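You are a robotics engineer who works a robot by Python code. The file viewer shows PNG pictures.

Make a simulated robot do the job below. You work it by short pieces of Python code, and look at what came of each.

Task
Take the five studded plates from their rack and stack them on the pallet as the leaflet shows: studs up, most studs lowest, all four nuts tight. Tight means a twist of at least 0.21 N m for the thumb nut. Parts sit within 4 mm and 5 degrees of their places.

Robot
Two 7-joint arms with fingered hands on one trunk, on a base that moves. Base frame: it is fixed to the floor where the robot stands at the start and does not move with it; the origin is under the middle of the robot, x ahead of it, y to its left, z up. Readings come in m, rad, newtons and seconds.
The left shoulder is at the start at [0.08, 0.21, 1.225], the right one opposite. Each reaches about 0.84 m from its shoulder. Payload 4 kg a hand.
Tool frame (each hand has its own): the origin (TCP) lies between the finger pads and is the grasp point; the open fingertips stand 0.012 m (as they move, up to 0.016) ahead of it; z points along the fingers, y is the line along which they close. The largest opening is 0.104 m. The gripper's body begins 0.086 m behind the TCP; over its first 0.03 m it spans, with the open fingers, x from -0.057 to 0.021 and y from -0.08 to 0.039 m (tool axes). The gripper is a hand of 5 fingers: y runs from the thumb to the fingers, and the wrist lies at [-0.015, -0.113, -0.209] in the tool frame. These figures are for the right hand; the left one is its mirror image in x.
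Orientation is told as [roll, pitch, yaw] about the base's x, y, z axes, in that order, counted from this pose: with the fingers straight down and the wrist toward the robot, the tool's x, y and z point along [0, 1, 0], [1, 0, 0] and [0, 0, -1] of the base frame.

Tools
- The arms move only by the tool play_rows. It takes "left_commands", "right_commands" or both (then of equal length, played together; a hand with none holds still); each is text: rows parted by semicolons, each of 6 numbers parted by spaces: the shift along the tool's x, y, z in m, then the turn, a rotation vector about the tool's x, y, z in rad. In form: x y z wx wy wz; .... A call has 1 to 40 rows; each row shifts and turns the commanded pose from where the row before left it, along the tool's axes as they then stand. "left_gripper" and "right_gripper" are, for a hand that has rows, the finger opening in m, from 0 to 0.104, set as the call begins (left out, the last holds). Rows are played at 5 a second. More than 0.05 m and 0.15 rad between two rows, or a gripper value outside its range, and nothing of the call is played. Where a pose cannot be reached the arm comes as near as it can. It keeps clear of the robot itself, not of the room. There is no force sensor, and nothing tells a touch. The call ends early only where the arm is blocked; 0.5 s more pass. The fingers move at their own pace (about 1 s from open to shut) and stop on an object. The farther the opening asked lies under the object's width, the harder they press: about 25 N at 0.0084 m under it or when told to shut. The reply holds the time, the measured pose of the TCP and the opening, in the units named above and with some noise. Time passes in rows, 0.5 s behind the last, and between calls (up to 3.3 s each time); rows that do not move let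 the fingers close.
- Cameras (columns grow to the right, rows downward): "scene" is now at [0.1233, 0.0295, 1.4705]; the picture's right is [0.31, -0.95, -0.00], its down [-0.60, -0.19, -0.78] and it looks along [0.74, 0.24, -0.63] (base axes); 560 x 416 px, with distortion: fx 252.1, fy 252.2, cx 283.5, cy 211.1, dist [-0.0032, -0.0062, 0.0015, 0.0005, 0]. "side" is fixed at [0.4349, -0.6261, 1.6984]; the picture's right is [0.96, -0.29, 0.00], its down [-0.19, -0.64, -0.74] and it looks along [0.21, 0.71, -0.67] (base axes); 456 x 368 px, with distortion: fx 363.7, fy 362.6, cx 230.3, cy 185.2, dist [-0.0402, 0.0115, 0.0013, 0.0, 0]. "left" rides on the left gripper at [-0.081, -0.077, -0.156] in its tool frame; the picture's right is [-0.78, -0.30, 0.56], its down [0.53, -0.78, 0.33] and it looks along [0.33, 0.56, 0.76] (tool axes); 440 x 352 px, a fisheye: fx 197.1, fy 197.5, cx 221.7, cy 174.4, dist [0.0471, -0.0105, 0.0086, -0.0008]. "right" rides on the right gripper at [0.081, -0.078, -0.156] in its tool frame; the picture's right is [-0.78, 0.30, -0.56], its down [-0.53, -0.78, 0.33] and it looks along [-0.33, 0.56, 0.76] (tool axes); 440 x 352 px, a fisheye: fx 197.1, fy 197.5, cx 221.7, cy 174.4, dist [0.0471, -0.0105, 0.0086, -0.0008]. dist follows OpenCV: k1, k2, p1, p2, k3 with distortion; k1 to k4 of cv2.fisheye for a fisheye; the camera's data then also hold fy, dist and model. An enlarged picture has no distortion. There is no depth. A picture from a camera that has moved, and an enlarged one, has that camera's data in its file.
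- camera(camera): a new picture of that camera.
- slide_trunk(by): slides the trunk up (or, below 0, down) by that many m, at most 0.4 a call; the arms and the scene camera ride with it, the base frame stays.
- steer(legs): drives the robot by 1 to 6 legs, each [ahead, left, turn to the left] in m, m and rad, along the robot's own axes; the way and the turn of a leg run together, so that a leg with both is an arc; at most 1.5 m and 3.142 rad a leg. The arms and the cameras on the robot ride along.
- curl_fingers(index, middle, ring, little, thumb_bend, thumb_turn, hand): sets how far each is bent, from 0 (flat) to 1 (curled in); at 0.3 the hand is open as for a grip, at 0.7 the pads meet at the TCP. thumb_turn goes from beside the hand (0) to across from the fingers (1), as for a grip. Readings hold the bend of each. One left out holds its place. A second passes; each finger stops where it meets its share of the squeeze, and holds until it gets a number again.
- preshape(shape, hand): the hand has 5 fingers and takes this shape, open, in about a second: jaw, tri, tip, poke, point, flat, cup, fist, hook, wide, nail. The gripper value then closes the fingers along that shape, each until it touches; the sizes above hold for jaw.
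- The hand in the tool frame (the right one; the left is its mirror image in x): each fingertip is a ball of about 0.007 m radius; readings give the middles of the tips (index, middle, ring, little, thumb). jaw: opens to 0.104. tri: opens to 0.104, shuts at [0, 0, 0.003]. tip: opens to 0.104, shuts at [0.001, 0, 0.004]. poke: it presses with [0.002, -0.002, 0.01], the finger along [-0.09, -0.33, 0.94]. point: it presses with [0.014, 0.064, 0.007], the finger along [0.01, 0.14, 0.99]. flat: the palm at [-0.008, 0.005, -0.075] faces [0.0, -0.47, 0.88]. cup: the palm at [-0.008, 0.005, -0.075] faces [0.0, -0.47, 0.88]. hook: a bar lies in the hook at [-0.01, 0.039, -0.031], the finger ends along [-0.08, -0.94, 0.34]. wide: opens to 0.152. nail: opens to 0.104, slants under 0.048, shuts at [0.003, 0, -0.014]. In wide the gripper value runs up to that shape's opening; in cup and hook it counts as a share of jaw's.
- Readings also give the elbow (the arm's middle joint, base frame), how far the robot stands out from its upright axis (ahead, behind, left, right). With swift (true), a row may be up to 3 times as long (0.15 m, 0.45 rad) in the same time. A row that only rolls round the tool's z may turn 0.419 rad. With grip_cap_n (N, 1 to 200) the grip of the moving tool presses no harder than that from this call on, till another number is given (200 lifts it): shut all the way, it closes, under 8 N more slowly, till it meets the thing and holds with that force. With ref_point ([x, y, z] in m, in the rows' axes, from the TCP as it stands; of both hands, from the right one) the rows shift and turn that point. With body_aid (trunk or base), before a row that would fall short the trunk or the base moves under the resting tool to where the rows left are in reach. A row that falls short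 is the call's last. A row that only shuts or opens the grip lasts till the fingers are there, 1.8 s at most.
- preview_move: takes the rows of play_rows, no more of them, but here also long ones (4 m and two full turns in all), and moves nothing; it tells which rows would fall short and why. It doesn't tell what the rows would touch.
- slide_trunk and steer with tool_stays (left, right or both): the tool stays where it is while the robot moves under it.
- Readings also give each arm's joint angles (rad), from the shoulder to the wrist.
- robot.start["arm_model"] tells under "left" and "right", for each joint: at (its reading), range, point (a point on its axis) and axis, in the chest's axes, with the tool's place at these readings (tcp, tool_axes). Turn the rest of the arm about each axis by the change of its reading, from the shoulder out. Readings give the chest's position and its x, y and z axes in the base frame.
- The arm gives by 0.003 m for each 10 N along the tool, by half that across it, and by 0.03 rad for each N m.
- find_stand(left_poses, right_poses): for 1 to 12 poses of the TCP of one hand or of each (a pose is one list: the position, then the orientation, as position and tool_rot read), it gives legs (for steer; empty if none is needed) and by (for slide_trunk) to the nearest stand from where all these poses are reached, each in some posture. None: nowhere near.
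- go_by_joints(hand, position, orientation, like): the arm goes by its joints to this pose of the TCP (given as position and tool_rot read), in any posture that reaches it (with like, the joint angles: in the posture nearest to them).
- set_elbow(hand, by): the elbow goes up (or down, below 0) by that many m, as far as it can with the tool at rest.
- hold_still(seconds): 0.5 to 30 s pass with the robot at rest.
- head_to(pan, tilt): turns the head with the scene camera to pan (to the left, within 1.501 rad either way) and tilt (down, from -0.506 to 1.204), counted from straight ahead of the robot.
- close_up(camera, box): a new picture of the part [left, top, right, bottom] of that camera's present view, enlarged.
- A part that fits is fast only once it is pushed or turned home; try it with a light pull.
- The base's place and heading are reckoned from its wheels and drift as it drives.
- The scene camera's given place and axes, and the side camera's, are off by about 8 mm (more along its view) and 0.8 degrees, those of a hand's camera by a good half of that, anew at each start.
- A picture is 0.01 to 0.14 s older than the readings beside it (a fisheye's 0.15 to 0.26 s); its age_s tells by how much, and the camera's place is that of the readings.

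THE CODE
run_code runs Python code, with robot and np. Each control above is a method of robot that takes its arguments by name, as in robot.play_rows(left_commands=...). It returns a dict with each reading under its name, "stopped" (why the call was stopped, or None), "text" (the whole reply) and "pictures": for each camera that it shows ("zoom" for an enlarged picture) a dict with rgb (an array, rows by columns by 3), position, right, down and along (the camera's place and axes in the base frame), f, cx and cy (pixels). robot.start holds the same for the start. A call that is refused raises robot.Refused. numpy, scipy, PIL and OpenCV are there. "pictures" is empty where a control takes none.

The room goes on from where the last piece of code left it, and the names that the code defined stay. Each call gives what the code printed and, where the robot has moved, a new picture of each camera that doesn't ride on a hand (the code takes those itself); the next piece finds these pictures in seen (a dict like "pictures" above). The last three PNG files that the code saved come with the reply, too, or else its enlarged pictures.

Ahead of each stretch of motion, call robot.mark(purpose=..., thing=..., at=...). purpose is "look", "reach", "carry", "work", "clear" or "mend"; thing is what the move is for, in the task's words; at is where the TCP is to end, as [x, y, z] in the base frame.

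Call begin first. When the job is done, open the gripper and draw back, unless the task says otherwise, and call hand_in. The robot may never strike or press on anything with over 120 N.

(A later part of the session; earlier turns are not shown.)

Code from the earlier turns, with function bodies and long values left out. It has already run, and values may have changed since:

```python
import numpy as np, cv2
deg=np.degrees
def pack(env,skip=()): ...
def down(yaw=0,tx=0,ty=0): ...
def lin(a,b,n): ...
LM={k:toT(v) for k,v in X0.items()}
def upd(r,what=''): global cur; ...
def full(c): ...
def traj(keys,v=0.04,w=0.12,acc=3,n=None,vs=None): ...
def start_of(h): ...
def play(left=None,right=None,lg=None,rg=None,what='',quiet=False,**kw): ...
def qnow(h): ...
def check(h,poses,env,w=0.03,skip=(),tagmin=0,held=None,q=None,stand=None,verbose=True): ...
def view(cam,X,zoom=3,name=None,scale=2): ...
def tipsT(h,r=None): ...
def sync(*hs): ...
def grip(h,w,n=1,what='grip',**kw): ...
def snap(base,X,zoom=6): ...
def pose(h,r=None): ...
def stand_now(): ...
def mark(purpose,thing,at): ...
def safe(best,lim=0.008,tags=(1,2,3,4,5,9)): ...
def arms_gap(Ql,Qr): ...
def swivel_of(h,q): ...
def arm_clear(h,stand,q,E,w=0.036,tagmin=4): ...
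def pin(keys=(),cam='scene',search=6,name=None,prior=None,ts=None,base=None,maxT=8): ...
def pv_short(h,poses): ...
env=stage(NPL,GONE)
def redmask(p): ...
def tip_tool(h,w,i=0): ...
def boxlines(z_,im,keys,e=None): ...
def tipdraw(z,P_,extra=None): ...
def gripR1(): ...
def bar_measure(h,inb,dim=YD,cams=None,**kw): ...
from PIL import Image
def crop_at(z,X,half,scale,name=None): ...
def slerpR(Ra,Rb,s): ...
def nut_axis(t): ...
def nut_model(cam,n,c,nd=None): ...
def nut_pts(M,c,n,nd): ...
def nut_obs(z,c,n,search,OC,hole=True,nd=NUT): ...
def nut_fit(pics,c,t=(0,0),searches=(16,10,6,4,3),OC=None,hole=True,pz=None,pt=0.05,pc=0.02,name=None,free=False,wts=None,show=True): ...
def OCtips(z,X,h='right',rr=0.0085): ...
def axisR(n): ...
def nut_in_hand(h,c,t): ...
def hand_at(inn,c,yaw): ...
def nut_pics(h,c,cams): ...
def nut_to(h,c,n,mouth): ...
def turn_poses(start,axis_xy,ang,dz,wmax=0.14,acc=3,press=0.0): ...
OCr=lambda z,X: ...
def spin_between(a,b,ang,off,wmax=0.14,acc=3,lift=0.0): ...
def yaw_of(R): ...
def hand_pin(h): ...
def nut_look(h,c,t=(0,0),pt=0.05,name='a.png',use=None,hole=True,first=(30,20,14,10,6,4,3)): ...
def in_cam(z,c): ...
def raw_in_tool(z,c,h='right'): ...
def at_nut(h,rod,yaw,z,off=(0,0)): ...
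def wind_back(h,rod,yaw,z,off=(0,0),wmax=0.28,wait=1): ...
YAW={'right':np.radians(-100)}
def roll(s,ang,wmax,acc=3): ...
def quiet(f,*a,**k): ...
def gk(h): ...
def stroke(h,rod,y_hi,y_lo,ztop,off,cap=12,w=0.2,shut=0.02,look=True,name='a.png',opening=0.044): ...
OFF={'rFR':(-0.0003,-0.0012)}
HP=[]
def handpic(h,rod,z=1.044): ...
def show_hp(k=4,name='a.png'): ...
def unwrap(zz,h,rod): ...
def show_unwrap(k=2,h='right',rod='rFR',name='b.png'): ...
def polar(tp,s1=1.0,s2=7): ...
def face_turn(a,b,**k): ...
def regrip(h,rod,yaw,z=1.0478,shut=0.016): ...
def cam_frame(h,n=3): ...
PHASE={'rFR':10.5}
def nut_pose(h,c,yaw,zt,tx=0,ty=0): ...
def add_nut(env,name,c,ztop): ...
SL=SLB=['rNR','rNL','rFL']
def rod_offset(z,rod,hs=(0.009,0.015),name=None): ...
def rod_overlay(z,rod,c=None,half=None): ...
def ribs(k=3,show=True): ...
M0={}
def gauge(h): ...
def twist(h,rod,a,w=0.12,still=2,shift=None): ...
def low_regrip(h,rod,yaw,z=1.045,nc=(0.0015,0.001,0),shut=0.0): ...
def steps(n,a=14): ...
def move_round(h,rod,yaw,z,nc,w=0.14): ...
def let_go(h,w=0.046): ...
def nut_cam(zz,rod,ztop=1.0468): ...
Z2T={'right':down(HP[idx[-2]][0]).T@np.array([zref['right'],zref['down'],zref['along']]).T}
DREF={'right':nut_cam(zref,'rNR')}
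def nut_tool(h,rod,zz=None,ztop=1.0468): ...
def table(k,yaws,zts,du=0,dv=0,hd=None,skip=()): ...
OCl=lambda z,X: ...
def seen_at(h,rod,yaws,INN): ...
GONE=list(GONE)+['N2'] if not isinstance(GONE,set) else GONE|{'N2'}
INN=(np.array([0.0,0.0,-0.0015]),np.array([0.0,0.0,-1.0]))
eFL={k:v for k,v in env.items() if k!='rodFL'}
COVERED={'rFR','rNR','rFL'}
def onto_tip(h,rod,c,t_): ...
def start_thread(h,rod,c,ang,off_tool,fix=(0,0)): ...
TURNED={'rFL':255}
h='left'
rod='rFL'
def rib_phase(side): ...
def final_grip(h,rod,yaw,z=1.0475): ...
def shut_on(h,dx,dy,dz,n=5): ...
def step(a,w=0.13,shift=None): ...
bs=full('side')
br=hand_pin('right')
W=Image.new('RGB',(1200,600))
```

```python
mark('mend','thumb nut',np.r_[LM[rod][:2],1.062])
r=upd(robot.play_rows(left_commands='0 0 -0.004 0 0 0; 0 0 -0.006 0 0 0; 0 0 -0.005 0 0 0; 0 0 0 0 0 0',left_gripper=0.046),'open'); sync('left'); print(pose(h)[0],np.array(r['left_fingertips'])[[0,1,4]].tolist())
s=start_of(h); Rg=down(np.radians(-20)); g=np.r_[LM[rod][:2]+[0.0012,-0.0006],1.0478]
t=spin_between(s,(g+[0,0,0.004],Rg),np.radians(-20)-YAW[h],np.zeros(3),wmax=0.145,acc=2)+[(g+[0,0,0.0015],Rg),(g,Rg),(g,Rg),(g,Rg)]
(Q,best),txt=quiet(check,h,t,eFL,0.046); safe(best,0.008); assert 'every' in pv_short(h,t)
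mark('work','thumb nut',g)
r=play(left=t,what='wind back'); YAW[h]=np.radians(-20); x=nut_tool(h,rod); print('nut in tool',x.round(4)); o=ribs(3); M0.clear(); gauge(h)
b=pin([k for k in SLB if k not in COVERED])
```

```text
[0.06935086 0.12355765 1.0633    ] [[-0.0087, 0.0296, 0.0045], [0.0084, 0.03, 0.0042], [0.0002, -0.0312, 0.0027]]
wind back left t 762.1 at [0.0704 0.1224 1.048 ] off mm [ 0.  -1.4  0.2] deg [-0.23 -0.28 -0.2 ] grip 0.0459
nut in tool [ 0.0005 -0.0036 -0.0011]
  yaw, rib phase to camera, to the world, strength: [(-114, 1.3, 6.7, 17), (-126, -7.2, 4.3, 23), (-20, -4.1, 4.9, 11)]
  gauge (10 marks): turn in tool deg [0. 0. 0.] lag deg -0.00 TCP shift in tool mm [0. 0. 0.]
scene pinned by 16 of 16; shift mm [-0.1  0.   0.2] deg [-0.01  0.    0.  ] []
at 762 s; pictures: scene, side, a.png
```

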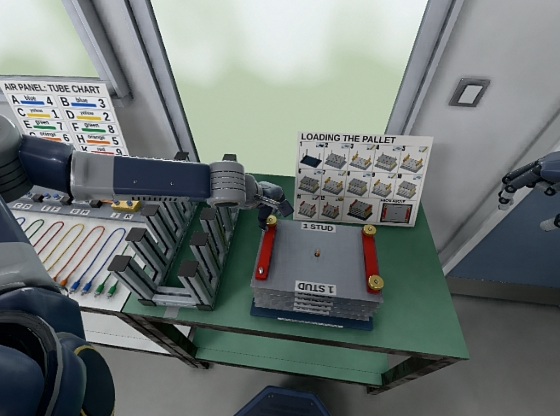

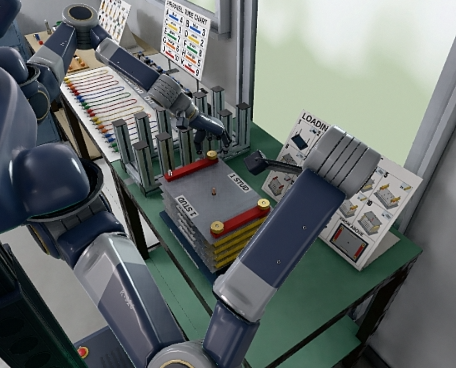

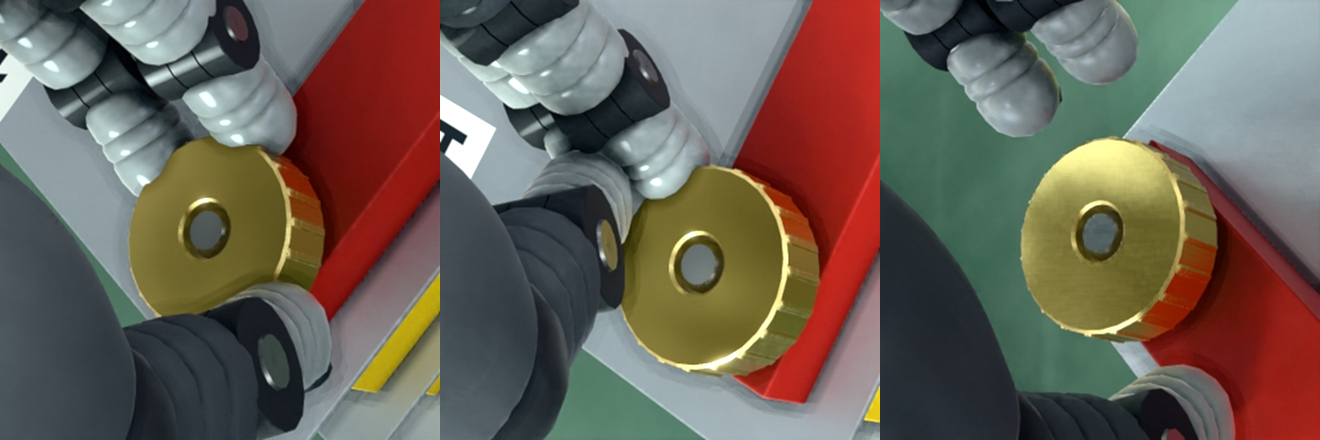

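```python
o=shut_on(h,-0.0003,-0.0015,0.0015,n=7); gauge(h)
lag,wl,x=step(12,w=0.07,shift=np.array([0.0016,0,0])); print('RIB LAG %.1f'%lag); show_hp(3)
```

```text
shut left t 764.0 at [0.0678 0.1228 1.0458] off mm [-1.  -1.2 -0.5] deg [-0.19 -0.36 -0.2 ] grip 0.0194
  tips [[-0.0101, 0.0154, 0.0036], [0.0095, 0.0178, 0.0046], [-0.0004, -0.0195, 0.0026]]
  nut in tool [ 0.0012 -0.002  -0.0027]
  yaw, rib phase to camera, to the world, strength: [(-20, -4.1, 4.9, 11), (-20, -4.0, 4.7, 10)]
  gauge (10 marks): turn in tool deg [0.03 0.01 0.11] lag deg -0.11 TCP shift in tool mm [-0.3 -0.   0.3]
twist 12 left t 766.1 at [0.0676 0.1229 1.0461] off mm [-0.2  0.2 -0.2] deg [-0.03 -0.05  0.46] grip 0.0182
  yaw -32 tips [[-0.0101, 0.0154, 0.0036], [0.009, 0.0176, 0.0031], [-0.0032, -0.0184, 0.0026]]
  gauge (10 marks): turn in tool deg [ 0.25  0.12 -0.6 ] lag deg 0.60 TCP shift in tool mm [1.8 0.6 0.7]
  yaw, rib phase to camera, to the world, strength: [(-20, -4.0, 4.7, 10), (-32, 6.1, 4.1, 8)]
  nut in tool [ 0.0011 -0.0021 -0.0021] turned 1569.5
RIB LAG 10.1
at 766 s; pictures: scene, side, a.png
```

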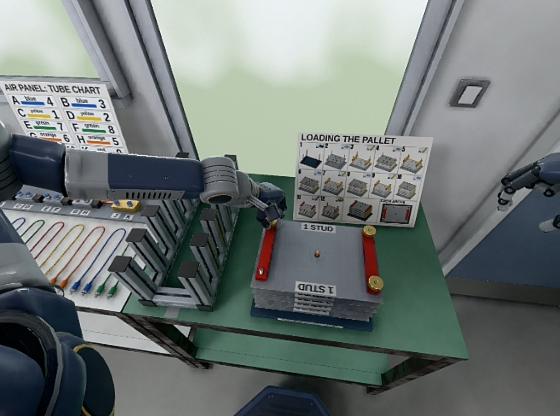

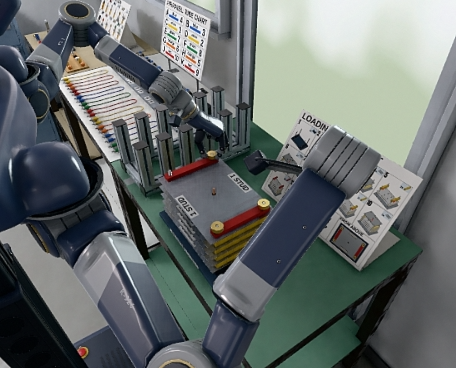

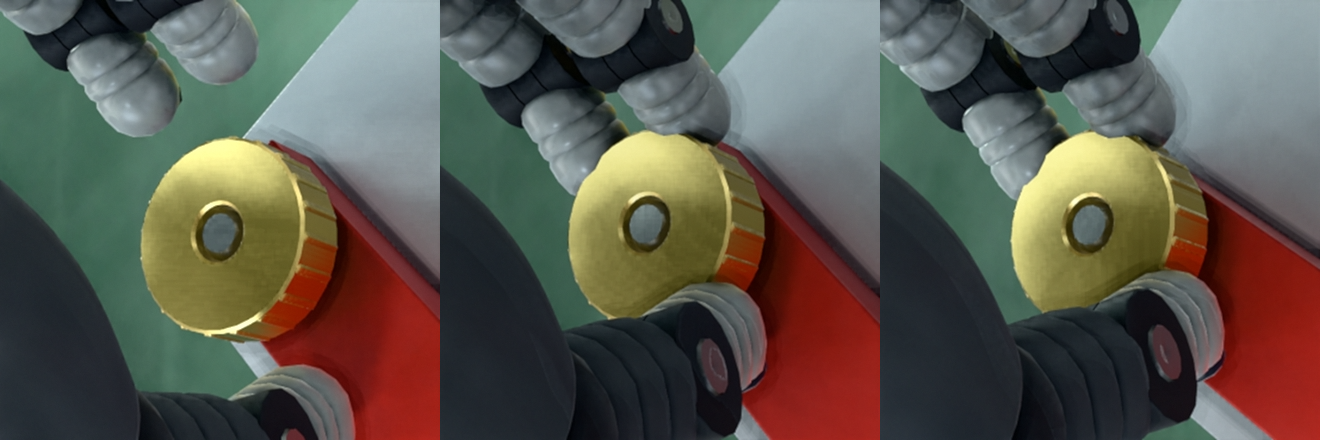

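```python
o=let_go(h); PHASE['rFL']=o[-1][2]
add_nut(env,'nutFL',LM['rFL'],1.0467)
eN1={k:v for k,v in env.items() if not k.startswith('N1') and k not in('rodFL','rodFR','rodNR')}
s0=start_of('left')
for (y,tx,ty) in ((-98,5,2),(-95,5,0),(-100,4,3),(-102,5,4)):
    Rg=down(np.radians(y),np.radians(tx),np.radians(ty)); g=LM['N1']-Rg@np.array([0,0,-0.002])
    keys=[s0,(s0[0]+[0,0,0.02],s0[1]),(s0[0]+[0.015,0,0.04],slerpR(s0[1],Rg,0.25)),(np.r_[g[0]-0.02,g[1],1.08],slerpR(s0[1],Rg,0.85)),(np.r_[g[:2],1.03],Rg),(np.r_[g[:2],0.96],Rg),(g,Rg)]
    t=traj(keys,v=0.035,w=0.14,acc=3); print((y,tx,ty),end=' '); Q,best=check('left',t,eN1,0.046); print('   elbow %.2f swivel %.0f'%(Q[-1][3],swivel_of('left',Q[-1])),pv_short('left',t))
```

```text
let go left t 768.6 at [0.0681 0.122  1.0471] off mm [ 0.3 -0.7  0.8] deg [ 0.11  0.07 -0.  ] grip 0.0461
  gauge (10 marks): turn in tool deg [ 0.29  0.11 -0.23] lag deg 0.23 TCP shift in tool mm [-0.1 -0.2  0.1]
held minus free: turn deg [-0.01 -0.04  0.37] shift mm [ 1.8  0.5 -0.6] [10] [10] TWIST N m 0.22
  yaw, rib phase to camera, to the world, strength: [(-20, -4.0, 4.7, 10), (-32, 6.1, 4.1, 8), (-32, 6.9, 4.7, 12)]
(-98, 5, 2) left 18 rows; ik err 0.0000 at 17; joint margin 0.37 at 17; self 0.256; {0: (0.0, 'table', 17), 1: (0.03, 'stack', 17), 2: (0.041, 'stack', 15), 3: (0.033, 'nutFL_1', 17), 4: (0.021, 'post3-1', 17), 5: (0.061, 'post0-1', 17)}
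   elbow 0.40 swivel 110 every row is in reach
(-95, 5, 0) left 17 rows; ik err 0.0000 at 16; joint margin 0.34 at 16; self 0.256; {0: (-0.0, 'table', 16), 1: (0.032, 'stack', 13), 2: (0.044, 'stack', 16), 3: (0.028, 'nutFL_1', 16), 4: (0.02, 'post3-1', 16), 5: (0.063, 'post0-1', 16)}
   elbow 0.38 swivel 110 every row is in reach
(-100, 4, 3) left 18 rows; ik err 0.0000 at 17; joint margin 0.36 at 17; self 0.256; {0: (0.001, 'table', 17), 1: (0.028, 'stack', 17), 2: (0.041, 'stack', 15), 3: (0.039, 'stack', 17), 4: (0.017, 'post3-1', 17), 5: (0.06, 'post0-1', 17)}
   elbow 0.40 swivel 111 every row is in reach
(-102, 5, 4) left 18 rows; ik err 0.0000 at 17; joint margin 0.38 at 17; self 0.257; {0: (0.0, 'table', 17), 1: (0.025, 'stack', 17), 2: (0.04, 'stack', 17), 3: (0.039, 'stack', 17), 4: (0.021, 'post3-1', 17), 5: (0.061, 'post0-1', 17)}
   elbow 0.41 swivel 110 every row is in reach
at 769 s; pictures: scene, side, a.png
```

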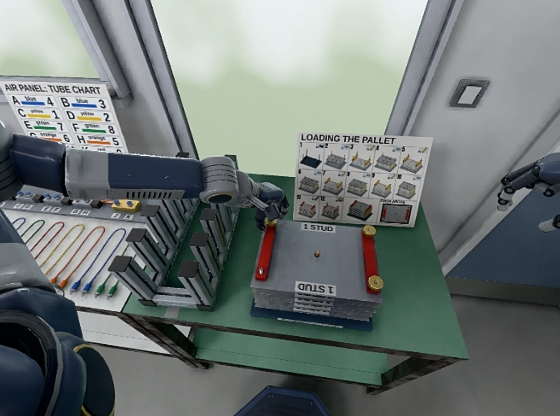

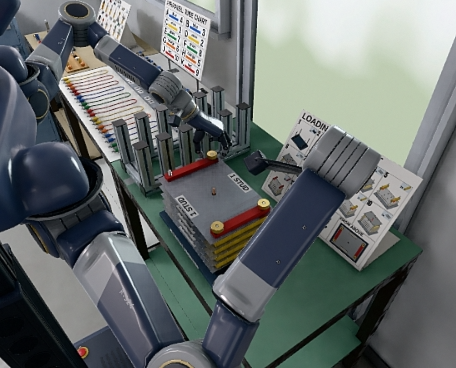

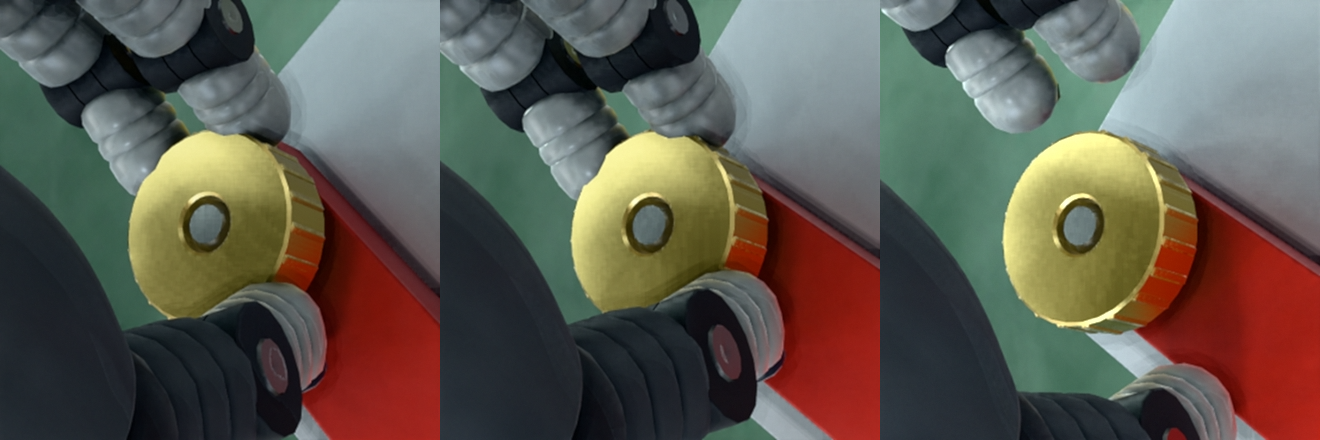

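```python
Rg=down(np.radians(-100),np.radians(3.8),np.radians(3)); gN1=(LM['N1']-Rg@np.array([0,0,-0.001]),Rg); g=gN1[0]
keys=[s0,(s0[0]+[0,0,0.02],s0[1]),(s0[0]+[0.015,0,0.04],slerpR(s0[1],Rg,0.25)),(np.r_[g[0]-0.02,g[1],1.08],slerpR(s0[1],Rg,0.85)),(np.r_[g[:2],1.03],Rg),(np.r_[g[:2],0.96],Rg),(np.r_[g[:2],0.897],Rg)]
t=traj(keys,v=0.035,w=0.14,acc=3); t=t+[t[-1]]*2; Q,best=check('left',t,eN1,0.046); safe(best,0.012); assert 'every' in pv_short('left',t)
mark('reach','thumb nut',g)
r=play(left=t,what='reach N1'); YAW['left']=np.radians(-100); q=qnow('left'); print('swivel',swivel_of('left',q),q)
LM['tmp']=LM['N1'].copy()
zl=view('left',LM['N1']-[0,0,0.005],5)
c,t_=nut_fit([zl],LM['N1'],searches=(24,12,6,4,3),pz=0.0003,pt=0.003,OC=OCl); print(c-LM['N1'])
Image.fromarray(tipdraw(zl,tipsT('left'))).resize((660,660),Image.LANCZOS).save('a.png')
Q,best=check('left',lin(pose('left'),gN1,5),eN1,0.046)
wr=pose('left')[0]+pose('left')[1]@[0.015,-0.1135,-0.209]
view('scene',wr-[0,-0.03,0.04],3.5,'b.png'); view('side',wr-[0,-0.03,0.04],4,'c.png')
```

```text
left 19 rows; ik err 0.0000 at 16; joint margin 0.41 at 0; self 0.264; {0: (0.006, 'nutFL_0', 0), 1: (0.027, 'stack', 14), 2: (0.042, 'stack', 16), 3: (0.042, 'nutFL_1', 16), 4: (0.036, 'post3-1', 18), 5: (0.069, 'post0-1', 18)}
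reach N1 left t 772.5 at [0.1552 0.1105 0.896 ] off mm [ 1.3 -1.3 -1. ] deg [ 0.   -0.21 -0.02] grip 0.0461
swivel 97.2418377714669 [ 0.244  1.21  -1.546  0.55   1.967 -1.19  -1.635]
nut top [0.1543 0.1124 0.8664] tilt deg [ 0.1 -0. ] sd mm [0.09 0.09 0.21] sd deg [0.2 0.2] n [('left', 66)] med px 0.34 
[ 0.00041384  0.00060821 -0.00039253]
left 5 rows; ik err 0.0000 at 4; joint margin 0.36 at 4; self 0.260; {0: (0.002, 'table', 4), 1: (0.027, 'stack', 4), 2: (0.041, 'stack', 2), 3: (0.039, 'nutFL_1', 1), 4: (0.016, 'post3-1', 4), 5: (0.066, 'post0-1', 4)}
at 773 s; pictures: scene, side, a.png, b.png, c.png
```

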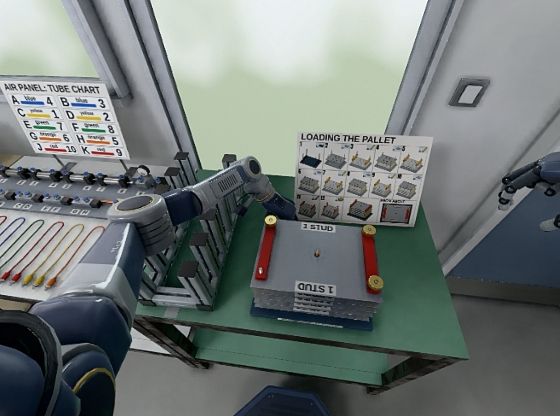

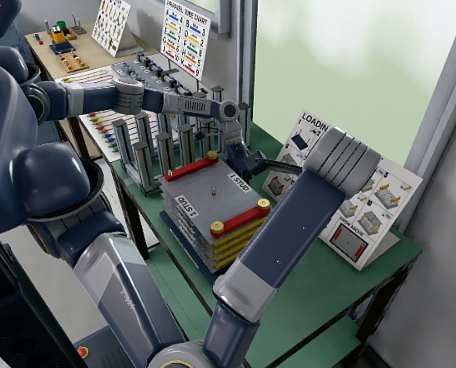

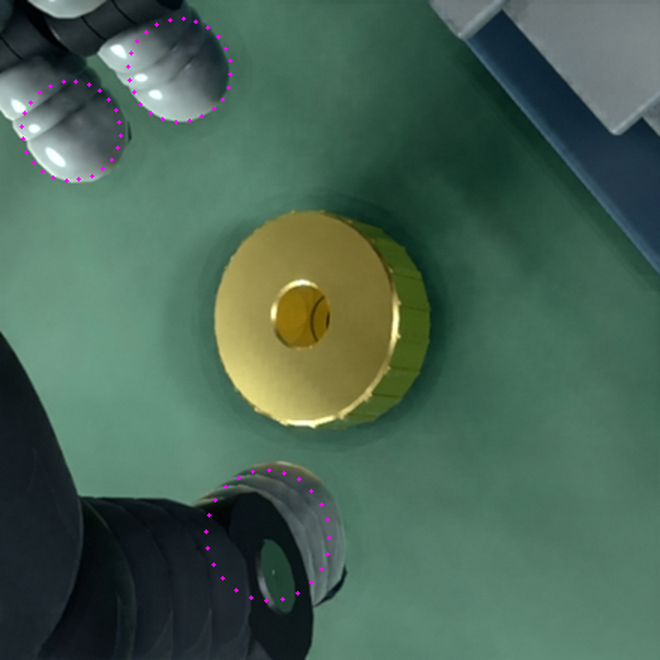

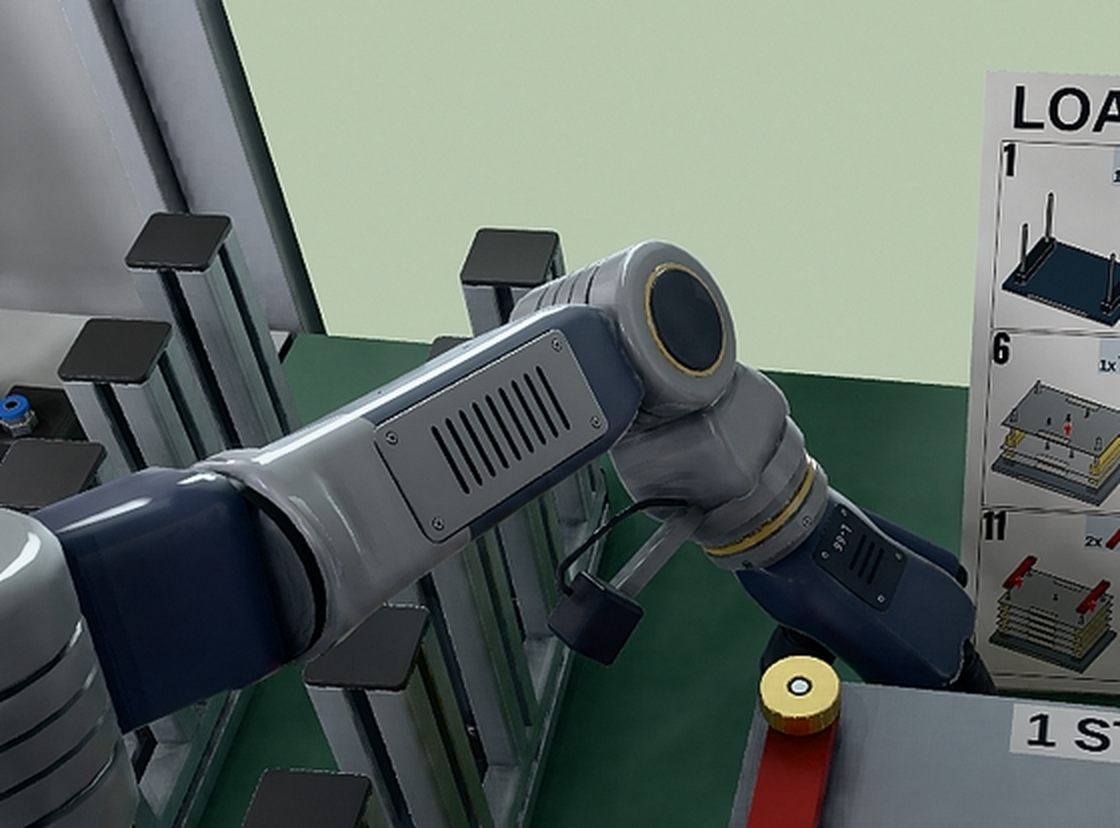

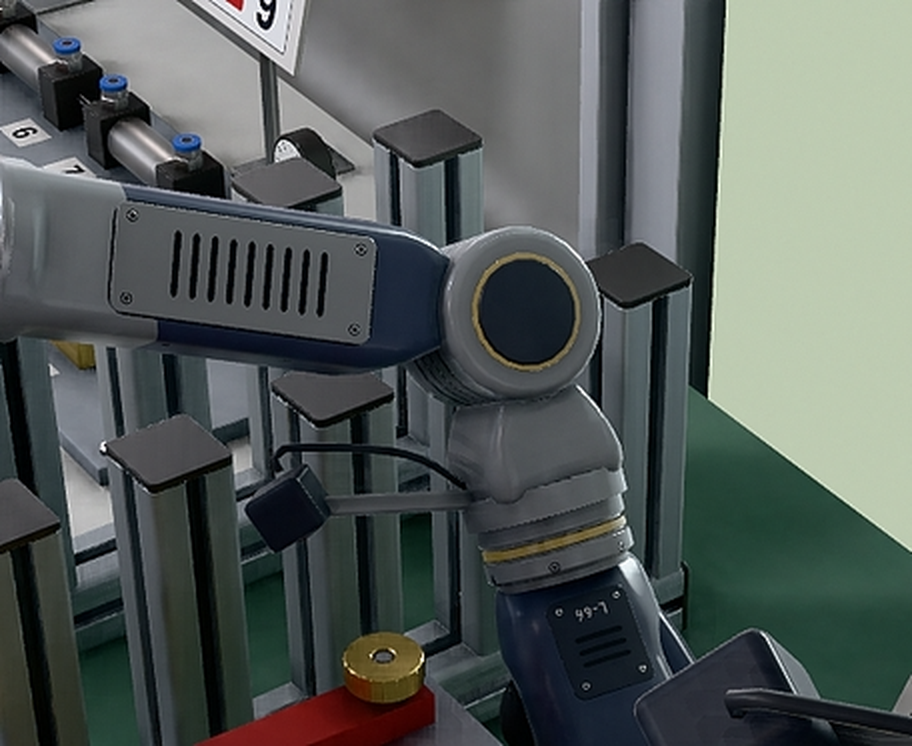

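```python
s0=start_of('left'); g=(np.array([0.1532,0.1131,0.8665]),s0[1])
t=traj([s0,g],v=0.009,acc=2); t=t+[t[-1]]*2
r=play(left=t,what='down N1')
zz=handpic('left','tmp'); print('nut in tool',nut_tool('left','tmp',zz,0.8668).round(4)); print(arm_clear('left',stand_now(),qnow('left'),pack(eN1,('table',))))
Image.fromarray(tipdraw(zz,tipsT('left'))).resize((660,660),Image.LANCZOS).save('a.png')
```

```text
down N1 left t 774.2 at [0.1551 0.1123 0.8655] off mm [ 1.9 -0.8 -1. ] deg [ 0.   -0.21 -0.02] grip 0.0461
nut in tool [-0.0019 -0.0034 -0.0024]
(0.019576780879591138, 'post3-1')
at 774 s; pictures: scene, side, a.png
```

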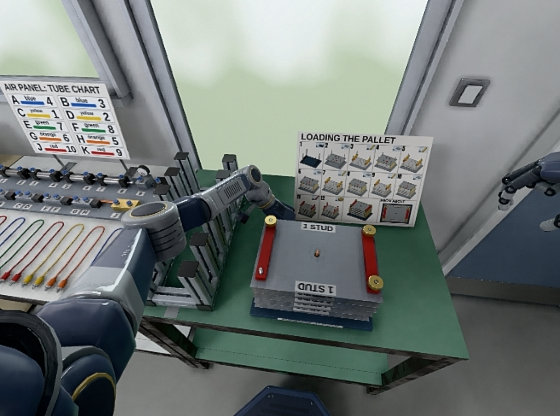

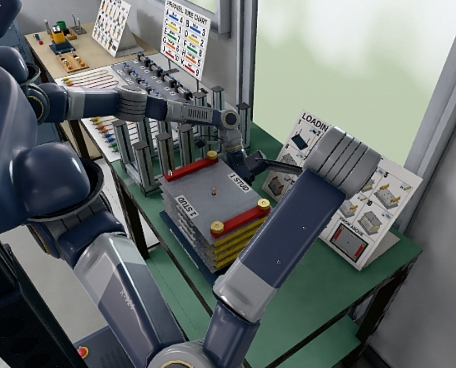

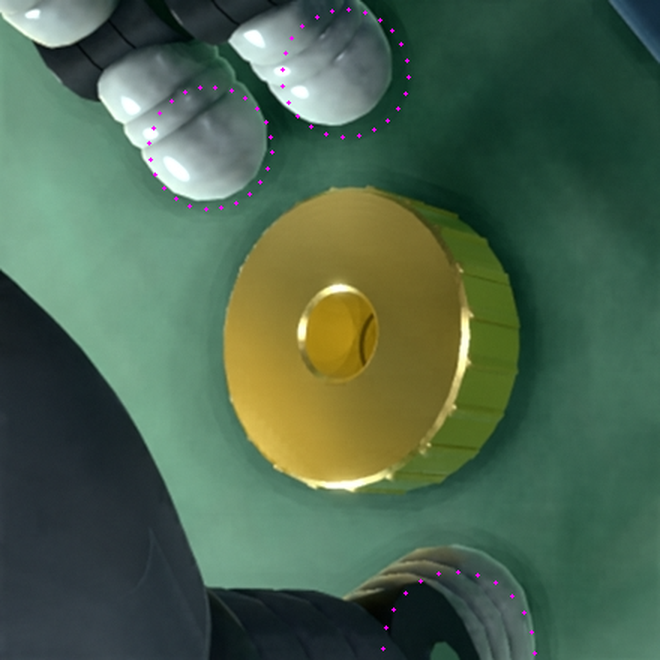

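```python
s=start_of('left'); g=(s[0]+s[1]@[-0.0022,-0.0016,0.0],s[1])
r=play(left=[g,g],what='centre N1')
r=grip('left',0.02,n=2,grip_cap_n=15)
zz=handpic('left','tmp')
c,t_=nut_fit([zz],LM['N1'],searches=(30,20,10,6,4,3),pt=0.2,OC=OCl,name='a.png')
nT=pose('left')[1].T@nut_axis(t_); print('in tool',(Z2T['left']@(in_cam(zz,c)-DREF['left'])+[0,-0.001,-0.002]).round(4),nT.round(3))
cams={k:full(k)['position'] for k in('scene','side','right')}
seen_at('left','rNL',(20,40,55,65),(np.zeros(3),np.array([0,0,-1.])))
```

```text
centre N1 left t 774.7 at [0.1532 0.1134 0.8654] off mm [ 1.9 -1.7 -1.1] deg [-0.03 -0.09  0.04] grip 0.0461
grip left t 776.0 at [0.1519 0.1133 0.8657] off mm [ 0.6 -1.8 -0.8] deg [ 0.07 -0.17 -0.02] grip 0.0229
[0.62, 0.61, 0.99, 1.0, 0.61, 1.0] [[-0.0091, 0.0187, 0.0042], [0.0084, 0.0196, 0.0036], [0.0256, -0.0068, -0.062], [0.0362, -0.0081, -0.0671], [0.0002, -0.0179, 0.0031]]
nut top [0.1533 0.1131 0.8669] tilt deg [-1.5 -2.3] sd mm [0.11 0.13 0.26] sd deg [0.4 0.5] n [('left', 53)] med px 0.31 
in tool [ 0.0002 -0.0012 -0.0026] [ 0.036 -0.025 -0.999]
20 [0.    0.06  0.097 1.   ] {'scene': 0, 'side': 11, 'right': 10}
40 [0.    0.066 0.108 1.   ] {'scene': 0, 'side': 9, 'right': 10}
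55 [0.    0.059 0.126 1.   ] {'scene': 4, 'side': 8, 'right': 8}
65 [0.    0.059 0.142 1.   ] {'scene': 6, 'side': 9, 'right': 7}
at 776 s; pictures: scene, side, a.png
```

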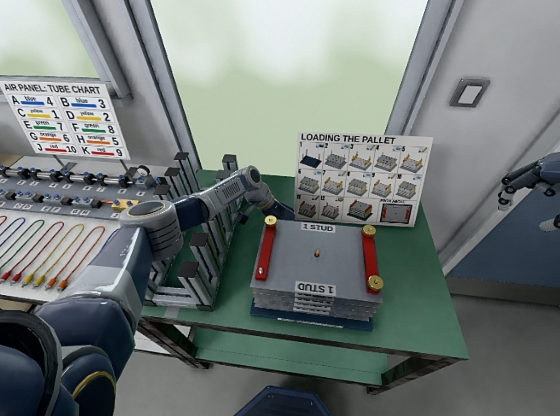

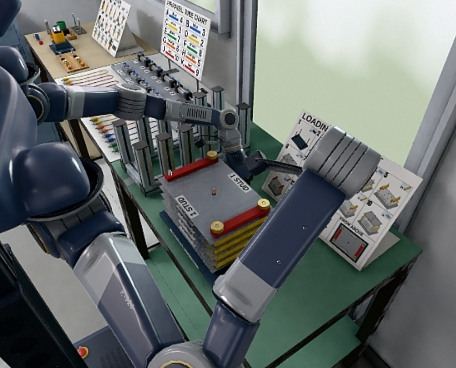

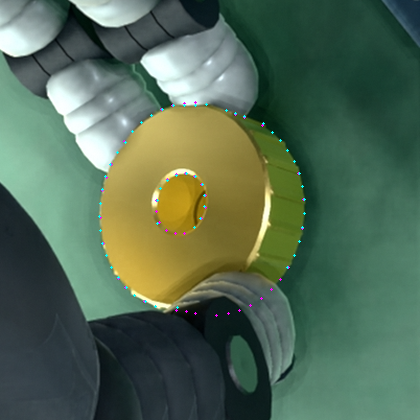

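```python
import inspect
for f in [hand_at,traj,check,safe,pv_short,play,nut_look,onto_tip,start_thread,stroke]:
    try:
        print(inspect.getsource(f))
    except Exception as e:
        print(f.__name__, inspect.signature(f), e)
print(list(env.keys()))
print(GONE, COVERED, YAW, OFF, TURNED)
print(pose('left'))
```

```text
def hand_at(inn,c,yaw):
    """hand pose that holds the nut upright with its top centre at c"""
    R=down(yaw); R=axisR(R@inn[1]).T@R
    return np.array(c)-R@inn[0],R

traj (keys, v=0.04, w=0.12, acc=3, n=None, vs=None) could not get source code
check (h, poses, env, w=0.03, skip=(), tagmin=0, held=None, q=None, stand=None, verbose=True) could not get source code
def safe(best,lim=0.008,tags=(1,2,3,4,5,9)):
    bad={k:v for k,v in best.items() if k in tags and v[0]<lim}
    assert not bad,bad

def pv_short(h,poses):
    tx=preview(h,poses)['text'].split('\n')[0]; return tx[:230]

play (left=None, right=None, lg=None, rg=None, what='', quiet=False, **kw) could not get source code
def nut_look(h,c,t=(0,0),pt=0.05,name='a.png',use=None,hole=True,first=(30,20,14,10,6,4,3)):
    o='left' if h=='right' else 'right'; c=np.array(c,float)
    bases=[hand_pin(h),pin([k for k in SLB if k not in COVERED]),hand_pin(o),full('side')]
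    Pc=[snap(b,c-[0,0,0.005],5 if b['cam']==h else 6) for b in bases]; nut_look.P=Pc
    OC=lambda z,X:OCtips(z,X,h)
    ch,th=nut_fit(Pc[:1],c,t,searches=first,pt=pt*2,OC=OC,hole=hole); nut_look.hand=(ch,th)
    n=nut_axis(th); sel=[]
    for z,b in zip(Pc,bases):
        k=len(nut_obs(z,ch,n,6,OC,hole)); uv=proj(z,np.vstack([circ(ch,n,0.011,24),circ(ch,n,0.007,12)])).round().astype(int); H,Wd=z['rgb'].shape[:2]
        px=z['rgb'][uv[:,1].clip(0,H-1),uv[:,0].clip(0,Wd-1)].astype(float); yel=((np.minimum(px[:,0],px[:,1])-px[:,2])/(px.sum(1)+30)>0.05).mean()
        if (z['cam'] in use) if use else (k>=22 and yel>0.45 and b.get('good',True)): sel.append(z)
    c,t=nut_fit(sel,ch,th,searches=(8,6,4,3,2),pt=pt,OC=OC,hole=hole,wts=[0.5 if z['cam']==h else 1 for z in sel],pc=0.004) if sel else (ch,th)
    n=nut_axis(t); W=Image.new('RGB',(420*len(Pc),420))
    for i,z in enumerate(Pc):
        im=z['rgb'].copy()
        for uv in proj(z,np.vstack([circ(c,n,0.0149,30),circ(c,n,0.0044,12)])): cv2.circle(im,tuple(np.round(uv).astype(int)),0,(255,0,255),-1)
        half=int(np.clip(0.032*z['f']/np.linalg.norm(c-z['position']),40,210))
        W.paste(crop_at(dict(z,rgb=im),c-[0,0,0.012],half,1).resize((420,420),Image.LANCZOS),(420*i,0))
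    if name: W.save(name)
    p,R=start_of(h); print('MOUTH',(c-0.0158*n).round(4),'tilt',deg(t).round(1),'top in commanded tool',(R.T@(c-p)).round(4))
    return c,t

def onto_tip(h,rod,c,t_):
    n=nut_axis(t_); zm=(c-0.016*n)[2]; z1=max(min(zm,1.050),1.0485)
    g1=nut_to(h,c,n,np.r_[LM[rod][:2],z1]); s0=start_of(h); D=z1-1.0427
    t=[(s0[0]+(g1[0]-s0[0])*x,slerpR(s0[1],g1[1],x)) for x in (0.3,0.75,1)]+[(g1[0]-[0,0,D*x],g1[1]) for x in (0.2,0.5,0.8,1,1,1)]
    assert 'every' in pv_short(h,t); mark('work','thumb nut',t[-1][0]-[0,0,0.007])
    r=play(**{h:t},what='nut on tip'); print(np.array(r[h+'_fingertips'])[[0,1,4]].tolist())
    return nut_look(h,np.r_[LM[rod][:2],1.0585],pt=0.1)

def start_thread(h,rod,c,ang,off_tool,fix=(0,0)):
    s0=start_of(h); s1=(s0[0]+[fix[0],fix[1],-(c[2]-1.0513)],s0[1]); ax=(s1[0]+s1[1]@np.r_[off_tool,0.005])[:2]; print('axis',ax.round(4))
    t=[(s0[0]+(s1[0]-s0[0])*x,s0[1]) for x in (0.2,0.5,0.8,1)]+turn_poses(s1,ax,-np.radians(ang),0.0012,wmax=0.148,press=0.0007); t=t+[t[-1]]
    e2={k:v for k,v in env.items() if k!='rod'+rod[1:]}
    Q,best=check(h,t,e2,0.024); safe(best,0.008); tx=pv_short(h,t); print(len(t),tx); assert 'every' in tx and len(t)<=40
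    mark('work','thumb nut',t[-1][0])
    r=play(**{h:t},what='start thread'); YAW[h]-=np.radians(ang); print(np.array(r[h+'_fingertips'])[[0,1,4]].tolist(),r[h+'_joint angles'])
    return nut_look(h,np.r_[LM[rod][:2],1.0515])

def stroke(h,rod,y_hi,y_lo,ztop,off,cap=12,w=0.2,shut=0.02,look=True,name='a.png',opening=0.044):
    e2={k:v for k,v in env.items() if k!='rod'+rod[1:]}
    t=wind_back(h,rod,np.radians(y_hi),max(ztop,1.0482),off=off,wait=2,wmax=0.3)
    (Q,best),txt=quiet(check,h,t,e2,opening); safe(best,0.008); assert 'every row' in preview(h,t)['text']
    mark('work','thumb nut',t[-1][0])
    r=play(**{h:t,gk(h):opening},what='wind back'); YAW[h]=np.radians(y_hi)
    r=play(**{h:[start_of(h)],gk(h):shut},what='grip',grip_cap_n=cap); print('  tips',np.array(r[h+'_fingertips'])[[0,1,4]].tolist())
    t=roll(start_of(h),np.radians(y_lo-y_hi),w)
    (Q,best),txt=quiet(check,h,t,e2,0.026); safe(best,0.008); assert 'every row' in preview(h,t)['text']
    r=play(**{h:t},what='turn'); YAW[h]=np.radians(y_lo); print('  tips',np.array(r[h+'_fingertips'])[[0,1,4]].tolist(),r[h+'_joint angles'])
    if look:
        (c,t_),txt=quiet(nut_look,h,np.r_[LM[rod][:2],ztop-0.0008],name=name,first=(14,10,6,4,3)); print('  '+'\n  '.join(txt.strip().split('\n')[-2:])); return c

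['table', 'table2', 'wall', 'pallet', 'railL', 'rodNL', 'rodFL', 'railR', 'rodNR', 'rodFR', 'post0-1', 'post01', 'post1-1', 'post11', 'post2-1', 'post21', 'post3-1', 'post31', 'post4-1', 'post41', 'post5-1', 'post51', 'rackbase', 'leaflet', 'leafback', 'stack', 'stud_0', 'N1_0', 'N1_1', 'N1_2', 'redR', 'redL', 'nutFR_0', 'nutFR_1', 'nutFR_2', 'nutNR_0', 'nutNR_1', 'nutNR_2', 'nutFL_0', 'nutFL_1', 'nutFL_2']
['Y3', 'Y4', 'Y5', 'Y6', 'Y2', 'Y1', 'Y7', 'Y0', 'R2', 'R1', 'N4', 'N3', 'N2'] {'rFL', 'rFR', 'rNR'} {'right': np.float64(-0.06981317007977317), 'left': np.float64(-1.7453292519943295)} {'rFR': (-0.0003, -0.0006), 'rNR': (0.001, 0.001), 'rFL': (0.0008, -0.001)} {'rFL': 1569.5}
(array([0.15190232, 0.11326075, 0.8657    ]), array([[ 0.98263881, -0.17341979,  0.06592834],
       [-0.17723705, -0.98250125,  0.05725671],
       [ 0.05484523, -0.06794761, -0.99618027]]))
at 776 s; pictures: none, as the robot has not moved
```

```python
print(INN, LM['rNL'], LM['rFL'], qnow('left'))
print({k:env[k] for k in ['nutFL_0','rodNL','stack','redL','post0-1','post01','post5-1','N1_0']})
```

```text
(array([ 0.    ,  0.    , -0.0015]), array([ 0.,  0., -1.])) [-0.07034979  0.12436002  1.04653942] [0.06912712 0.12437276 1.04680718] [ 0.195  1.164 -1.557  0.447  2.002 -1.164 -1.717]
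{'nutFL_0': (array([0.06912712, 0.12437276, 1.0387    ]), array([[1., 0., 0.],
       [0., 1., 0.],
       [0., 0., 1.]]), array([0.015 , 0.0085, 0.008 ])), 'rodNL': (array([-0.0697,  0.1243,  0.972 ]), array([[1., 0., 0.],
       [0., 1., 0.],
       [0., 0., 1.]]), array([0.005 , 0.005 , 0.0747])), 'stack': (array([-0.002,  0.   ,  0.958]), array([[1., 0., 0.],
       [0., 1., 0.],
       [0., 0., 1.]]), array([0.0995, 0.144 , 0.06  ])), 'redL': (array([0.    , 0.1244, 1.025 ]), array([[1., 0., 0.],
       [0., 1., 0.],
       [0., 0., 1.]]), array([0.0838, 0.012 , 0.007 ])), 'post0-1': (array([-0.08952137,  0.28357138,  0.9487    ]), array([[ 0.9991078 , -0.04223282,  0.        ],
       [ 0.04223282,  0.9991078 ,  0.        ],
       [ 0.        ,  0.        ,  1.        ]]), array([0.0185, 0.0185, 0.098 ])), 'post01': (array([-0.09627863,  0.44342862,  0.9487    ]), array([[ 0.9991078 , -0.04223282,  0.        ],
       [ 0.04223282,  0.9991078 ,  0.        ],
       [ 0.        ,  0.        ,  1.        ]]), array([0.0185, 0.0185, 0.098 ])), 'post5-1': (array([0.30862308, 0.30040115, 0.9487    ]), array([[ 0.9991078 , -0.04223282,  0.        ],
       [ 0.04223282,  0.9991078 ,  0.        ],
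       [ 0.        ,  0.        ,  1.        ]]), array([0.0185, 0.0185, 0.098 ])), 'N1_0': (array([0.15385457, 0.11176255, 0.85877258]), array([[1., 0., 0.],
       [0., 1., 0.],
       [0., 0., 1.]]), array([0.015 , 0.0085, 0.008 ]))}
at 776 s; pictures: none, as the robot has not moved
```

```python
GONE.append('N1')
for k in ['N1_0','N1_1','N1_2']: env.pop(k,None)
h='left'; rod='rNL'
s0=start_of(h)
# lift: 8 mm rows at first, then faster
dz=np.cumsum([0.004,0.008,0.008,0.012,0.018,0.025,0.03,0.03,0.03,0.025,0.015,0.007])
print(dz[-1])
tl=[(s0[0]+[0,0,d],s0[1]) for d in dz]
Q,best=check(h,tl,env,0.024)
print(pv_short(h,tl))
for yw in (55,60,65):
    g=hand_at(INN,np.r_[LM['rNL'][:2],1.069],np.radians(yw))
    k1=(s0[0]+[0,0,0.225],s0[1])
    tt=spin_between(k1,(g[0]+[0,0,0.012],g[1]),np.radians(yw+100),np.zeros(3),wmax=0.14)
    print(yw,len(tt))
    Q2,best=check(h,tl+tt+[g],env,0.024)
    print(Q2[-1].round(2), arms_gap(Q2,[qnow('right')]).min())
```

```text
0.21200000000000002
left 12 rows; ik err 0.0000 at 0; joint margin 0.42 at 0; self 0.268; {0: (0.007, 'table', 0), 1: (0.025, 'stack', 4), 2: (0.039, 'stack', 0), 3: (0.043, 'nutFL_1', 1), 4: (0.016, 'post3-1', 0), 5: (0.077, 'post0-1', 0)}
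every row is in reach
55 22
left 35 rows; ik err 0.0000 at 32; joint margin 0.05 at 29; self 0.126; {0: (0.007, 'table', 0), 1: (0.025, 'stack', 4), 2: (0.039, 'stack', 0), 3: (0.043, 'nutFL_1', 1), 4: (0.016, 'post3-1', 0), 5: (0.077, 'post0-1', 0)}
[ 0.22  1.74 -1.81  2.    1.37 -1.88  2.71] 0.2
60 23
left 36 rows; ik err 0.0000 at 34; joint margin 0.06 at 32; self 0.134; {0: (0.007, 'table', 0), 1: (0.025, 'stack', 4), 2: (0.039, 'stack', 0), 3: (0.043, 'nutFL_1', 1), 4: (0.016, 'post3-1', 0), 5: (0.077, 'post0-1', 0)}
[ 0.2   1.76 -1.82  1.96  1.43 -1.87  2.78] 0.2
65 24
left 37 rows; ik err 0.0000 at 35; joint margin 0.05 at 30; self 0.141; {0: (0.007, 'table', 0), 1: (0.025, 'stack', 4), 2: (0.039, 'stack', 0), 3: (0.043, 'nutFL_1', 1), 4: (0.016, 'post3-1', 0), 5: (0.077, 'post0-1', 0)}
[ 0.18  1.78 -1.84  1.92  1.49 -1.87  2.84] 0.2
at 776 s; pictures: scene, side
```

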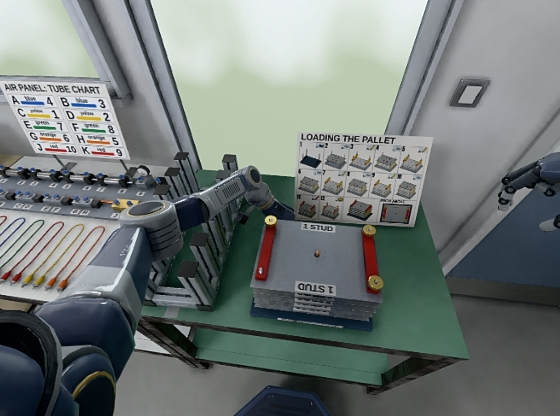

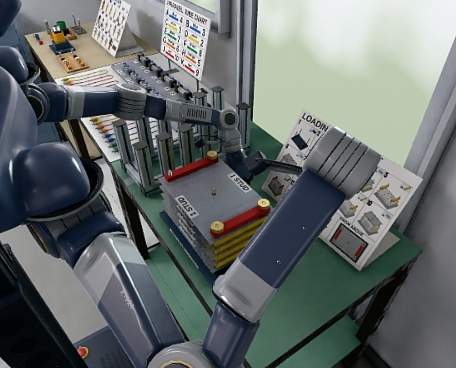

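```python
g=hand_at(INN,np.r_[LM['rNL'][:2],1.069],np.radians(52))
mark('carry','thumb nut',g[0])
r=play(left=tl,what='lift nut')
print(r['left_opening'] if 'left_opening' in r else [k for k in r.keys()])
print(np.array(r['left_fingertips'])[[0,1,4]].tolist())
p,R=pose('left')
COVERED.add('rNL')
c,t_=nut_look('left',p+R@INN[0],pt=0.1,use=['left','scene'])
print(c,t_)
```

```text
lift nut left t 778.9 at [0.1505 0.1125 1.0782] off mm [-0.8 -2.5 -0.3] deg [ 0.06 -0.22 -0.08] grip 0.0214
['stopped', 'text', 'time_s', 'left_position', 'left_tool_rot', 'left_grip_width', 'left_shape', 'left_bend', 'left_fingertips', 'left_joint angles', 'left_elbow', 'right_position', 'right_tool_rot', 'right_grip_width', 'right_shape', 'right_bend', 'right_fingertips', 'right_joint angles', 'right_elbow', "left joints allow a turn about the tool's z of", 'trunk travel left (down, up)', 'robot x, y, heading', 'stands out', 'chest position', 'chest axes', 'head pan, tilt', 'pictures']
[[-0.0091, 0.0187, 0.0042], [0.0088, 0.019, 0.0044], [0.0001, -0.0194, 0.0037]]
left pinned by 4 of 4; shift mm [ 0.9 -0.9  0.9] deg [-0.15  0.04  0.03] []
scene pinned by 15 of 15; shift mm [0.  0.  0.1] deg [-0.01  0.01 -0.  ] []
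right pinned by 11 of 11; shift mm [0.1 0.1 0.6] deg [-0.16  0.03  0.03] []
nut top [0.1515 0.1115 1.0787] tilt deg [-1.2 -2.3] sd mm [0.14 0.15 0.31] sd deg [0.5 0.5] n [('left', 58)] med px 0.34 
nut top [0.1515 0.1114 1.0783] tilt deg [-2.1 -1.7] sd mm [0.1  0.09 0.13] sd deg [0.6 0.7] n [('left', 57), ('scene', 50)] med px 0.32 
MOUTH [0.1521 0.1119 1.0625] tilt [-2.1 -1.7] top in commanded tool [0.0008 0.0035 0.    ]
[0.15149728 0.11144762 1.07826318] [-0.03592675 -0.02920001]
at 779 s; pictures: scene, side, a.png
```

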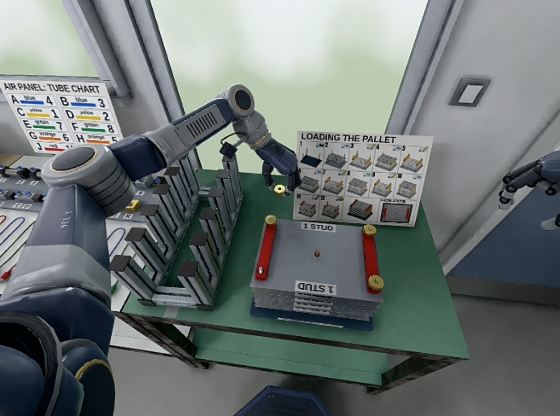

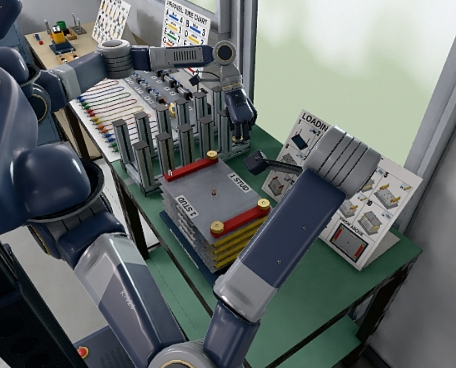

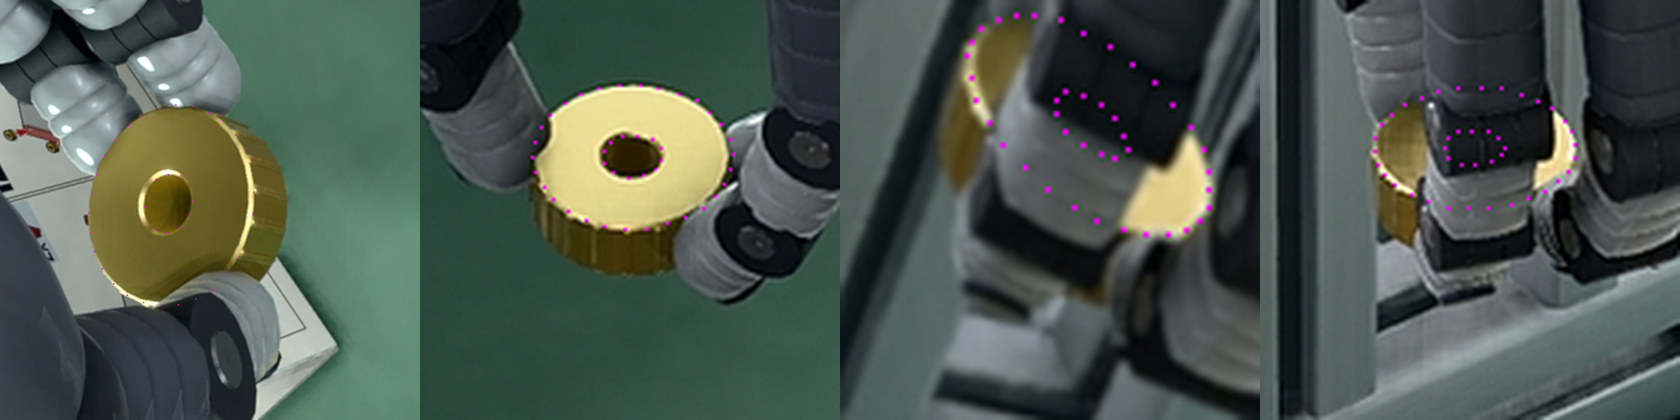

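```python
p,R=pose('left')
inn=(R.T@(c-p), -(R.T@nut_axis(t_)) if (R.T@nut_axis(t_))[2]>0 else R.T@nut_axis(t_))
print(inn)
inn2=(inn[0],(inn[1]+INN[1])/np.linalg.norm(inn[1]+INN[1]))
s0=start_of(h); yw=52
g=hand_at(inn2,np.r_[LM['rNL'][:2],1.069],np.radians(yw))
tt=spin_between(s0,g,np.radians(yw+100),np.zeros(3),wmax=0.14,lift=0.012)+[g]
print(np.array([x[0] for x in tt]).round(3))
Q,best=check(h,tt,env,0.024); safe(best,0.008); tx=pv_short(h,tt); print(tx); assert 'every' in tx
# look ahead: the first turn of the thread
t2=turn_poses((g[0]-[0,0,0.017],g[1]),g[0][:2],-np.radians(255),0.0012,wmax=0.148)
Q2,best2=check(h,t2,{k:v for k,v in env.items() if k!='rodNL'},0.024,q=Q[-1]); print(arms_gap(Q2,[qnow('right')]).min())
```

```text
(array([ 1.15166626e-03,  8.95113808e-04, -5.99262441e-05]), array([ 0.02572526, -0.03296263, -0.99912546]))
[[ 0.148  0.115  1.08 ]
 [ 0.142  0.115  1.082]
 [ 0.131  0.116  1.086]
 [ 0.12   0.116  1.089]
 [ 0.109  0.117  1.089]
 [ 0.097  0.117  1.088]
 [ 0.086  0.117  1.088]
 [ 0.075  0.118  1.087]
 [ 0.063  0.118  1.087]
 [ 0.052  0.119  1.086]
 [ 0.041  0.119  1.086]
 [ 0.029  0.119  1.085]
 [ 0.018  0.12   1.085]
 [ 0.007  0.12   1.084]
 [-0.005  0.121  1.084]
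 [-0.016  0.121  1.083]
 [-0.027  0.121  1.082]
 [-0.039  0.122  1.079]
 [-0.05   0.122  1.075]
 [-0.061  0.123  1.072]
 [-0.067  0.123  1.07 ]
 [-0.07   0.123  1.069]
 [-0.07   0.123  1.069]]
left 23 rows; ik err 0.0000 at 20; joint margin 0.06 at 19; self 0.128; {0: (0.015, 'rodNL', 22), 1: (0.052, 'rodNL', 21), 2: (0.129, 'rodNL', 22), 3: (0.185, 'stud_0', 21), 4: (0.184, 'post01', 3), 5: (0.174, 'post01', 3)}
every row is in reach
left 33 rows; ik err 0.0000 at 0; joint margin 0.10 at 31; self 0.103; {0: (0.007, 'redL', 31), 1: (0.045, 'redL', 8), 2: (0.118, 'redL', 28), 3: (0.153, 'post0-1', 22), 4: (0.154, 'post01', 23), 5: (0.144, 'post01', 23)}
0.2
at 779 s; pictures: scene, side
```

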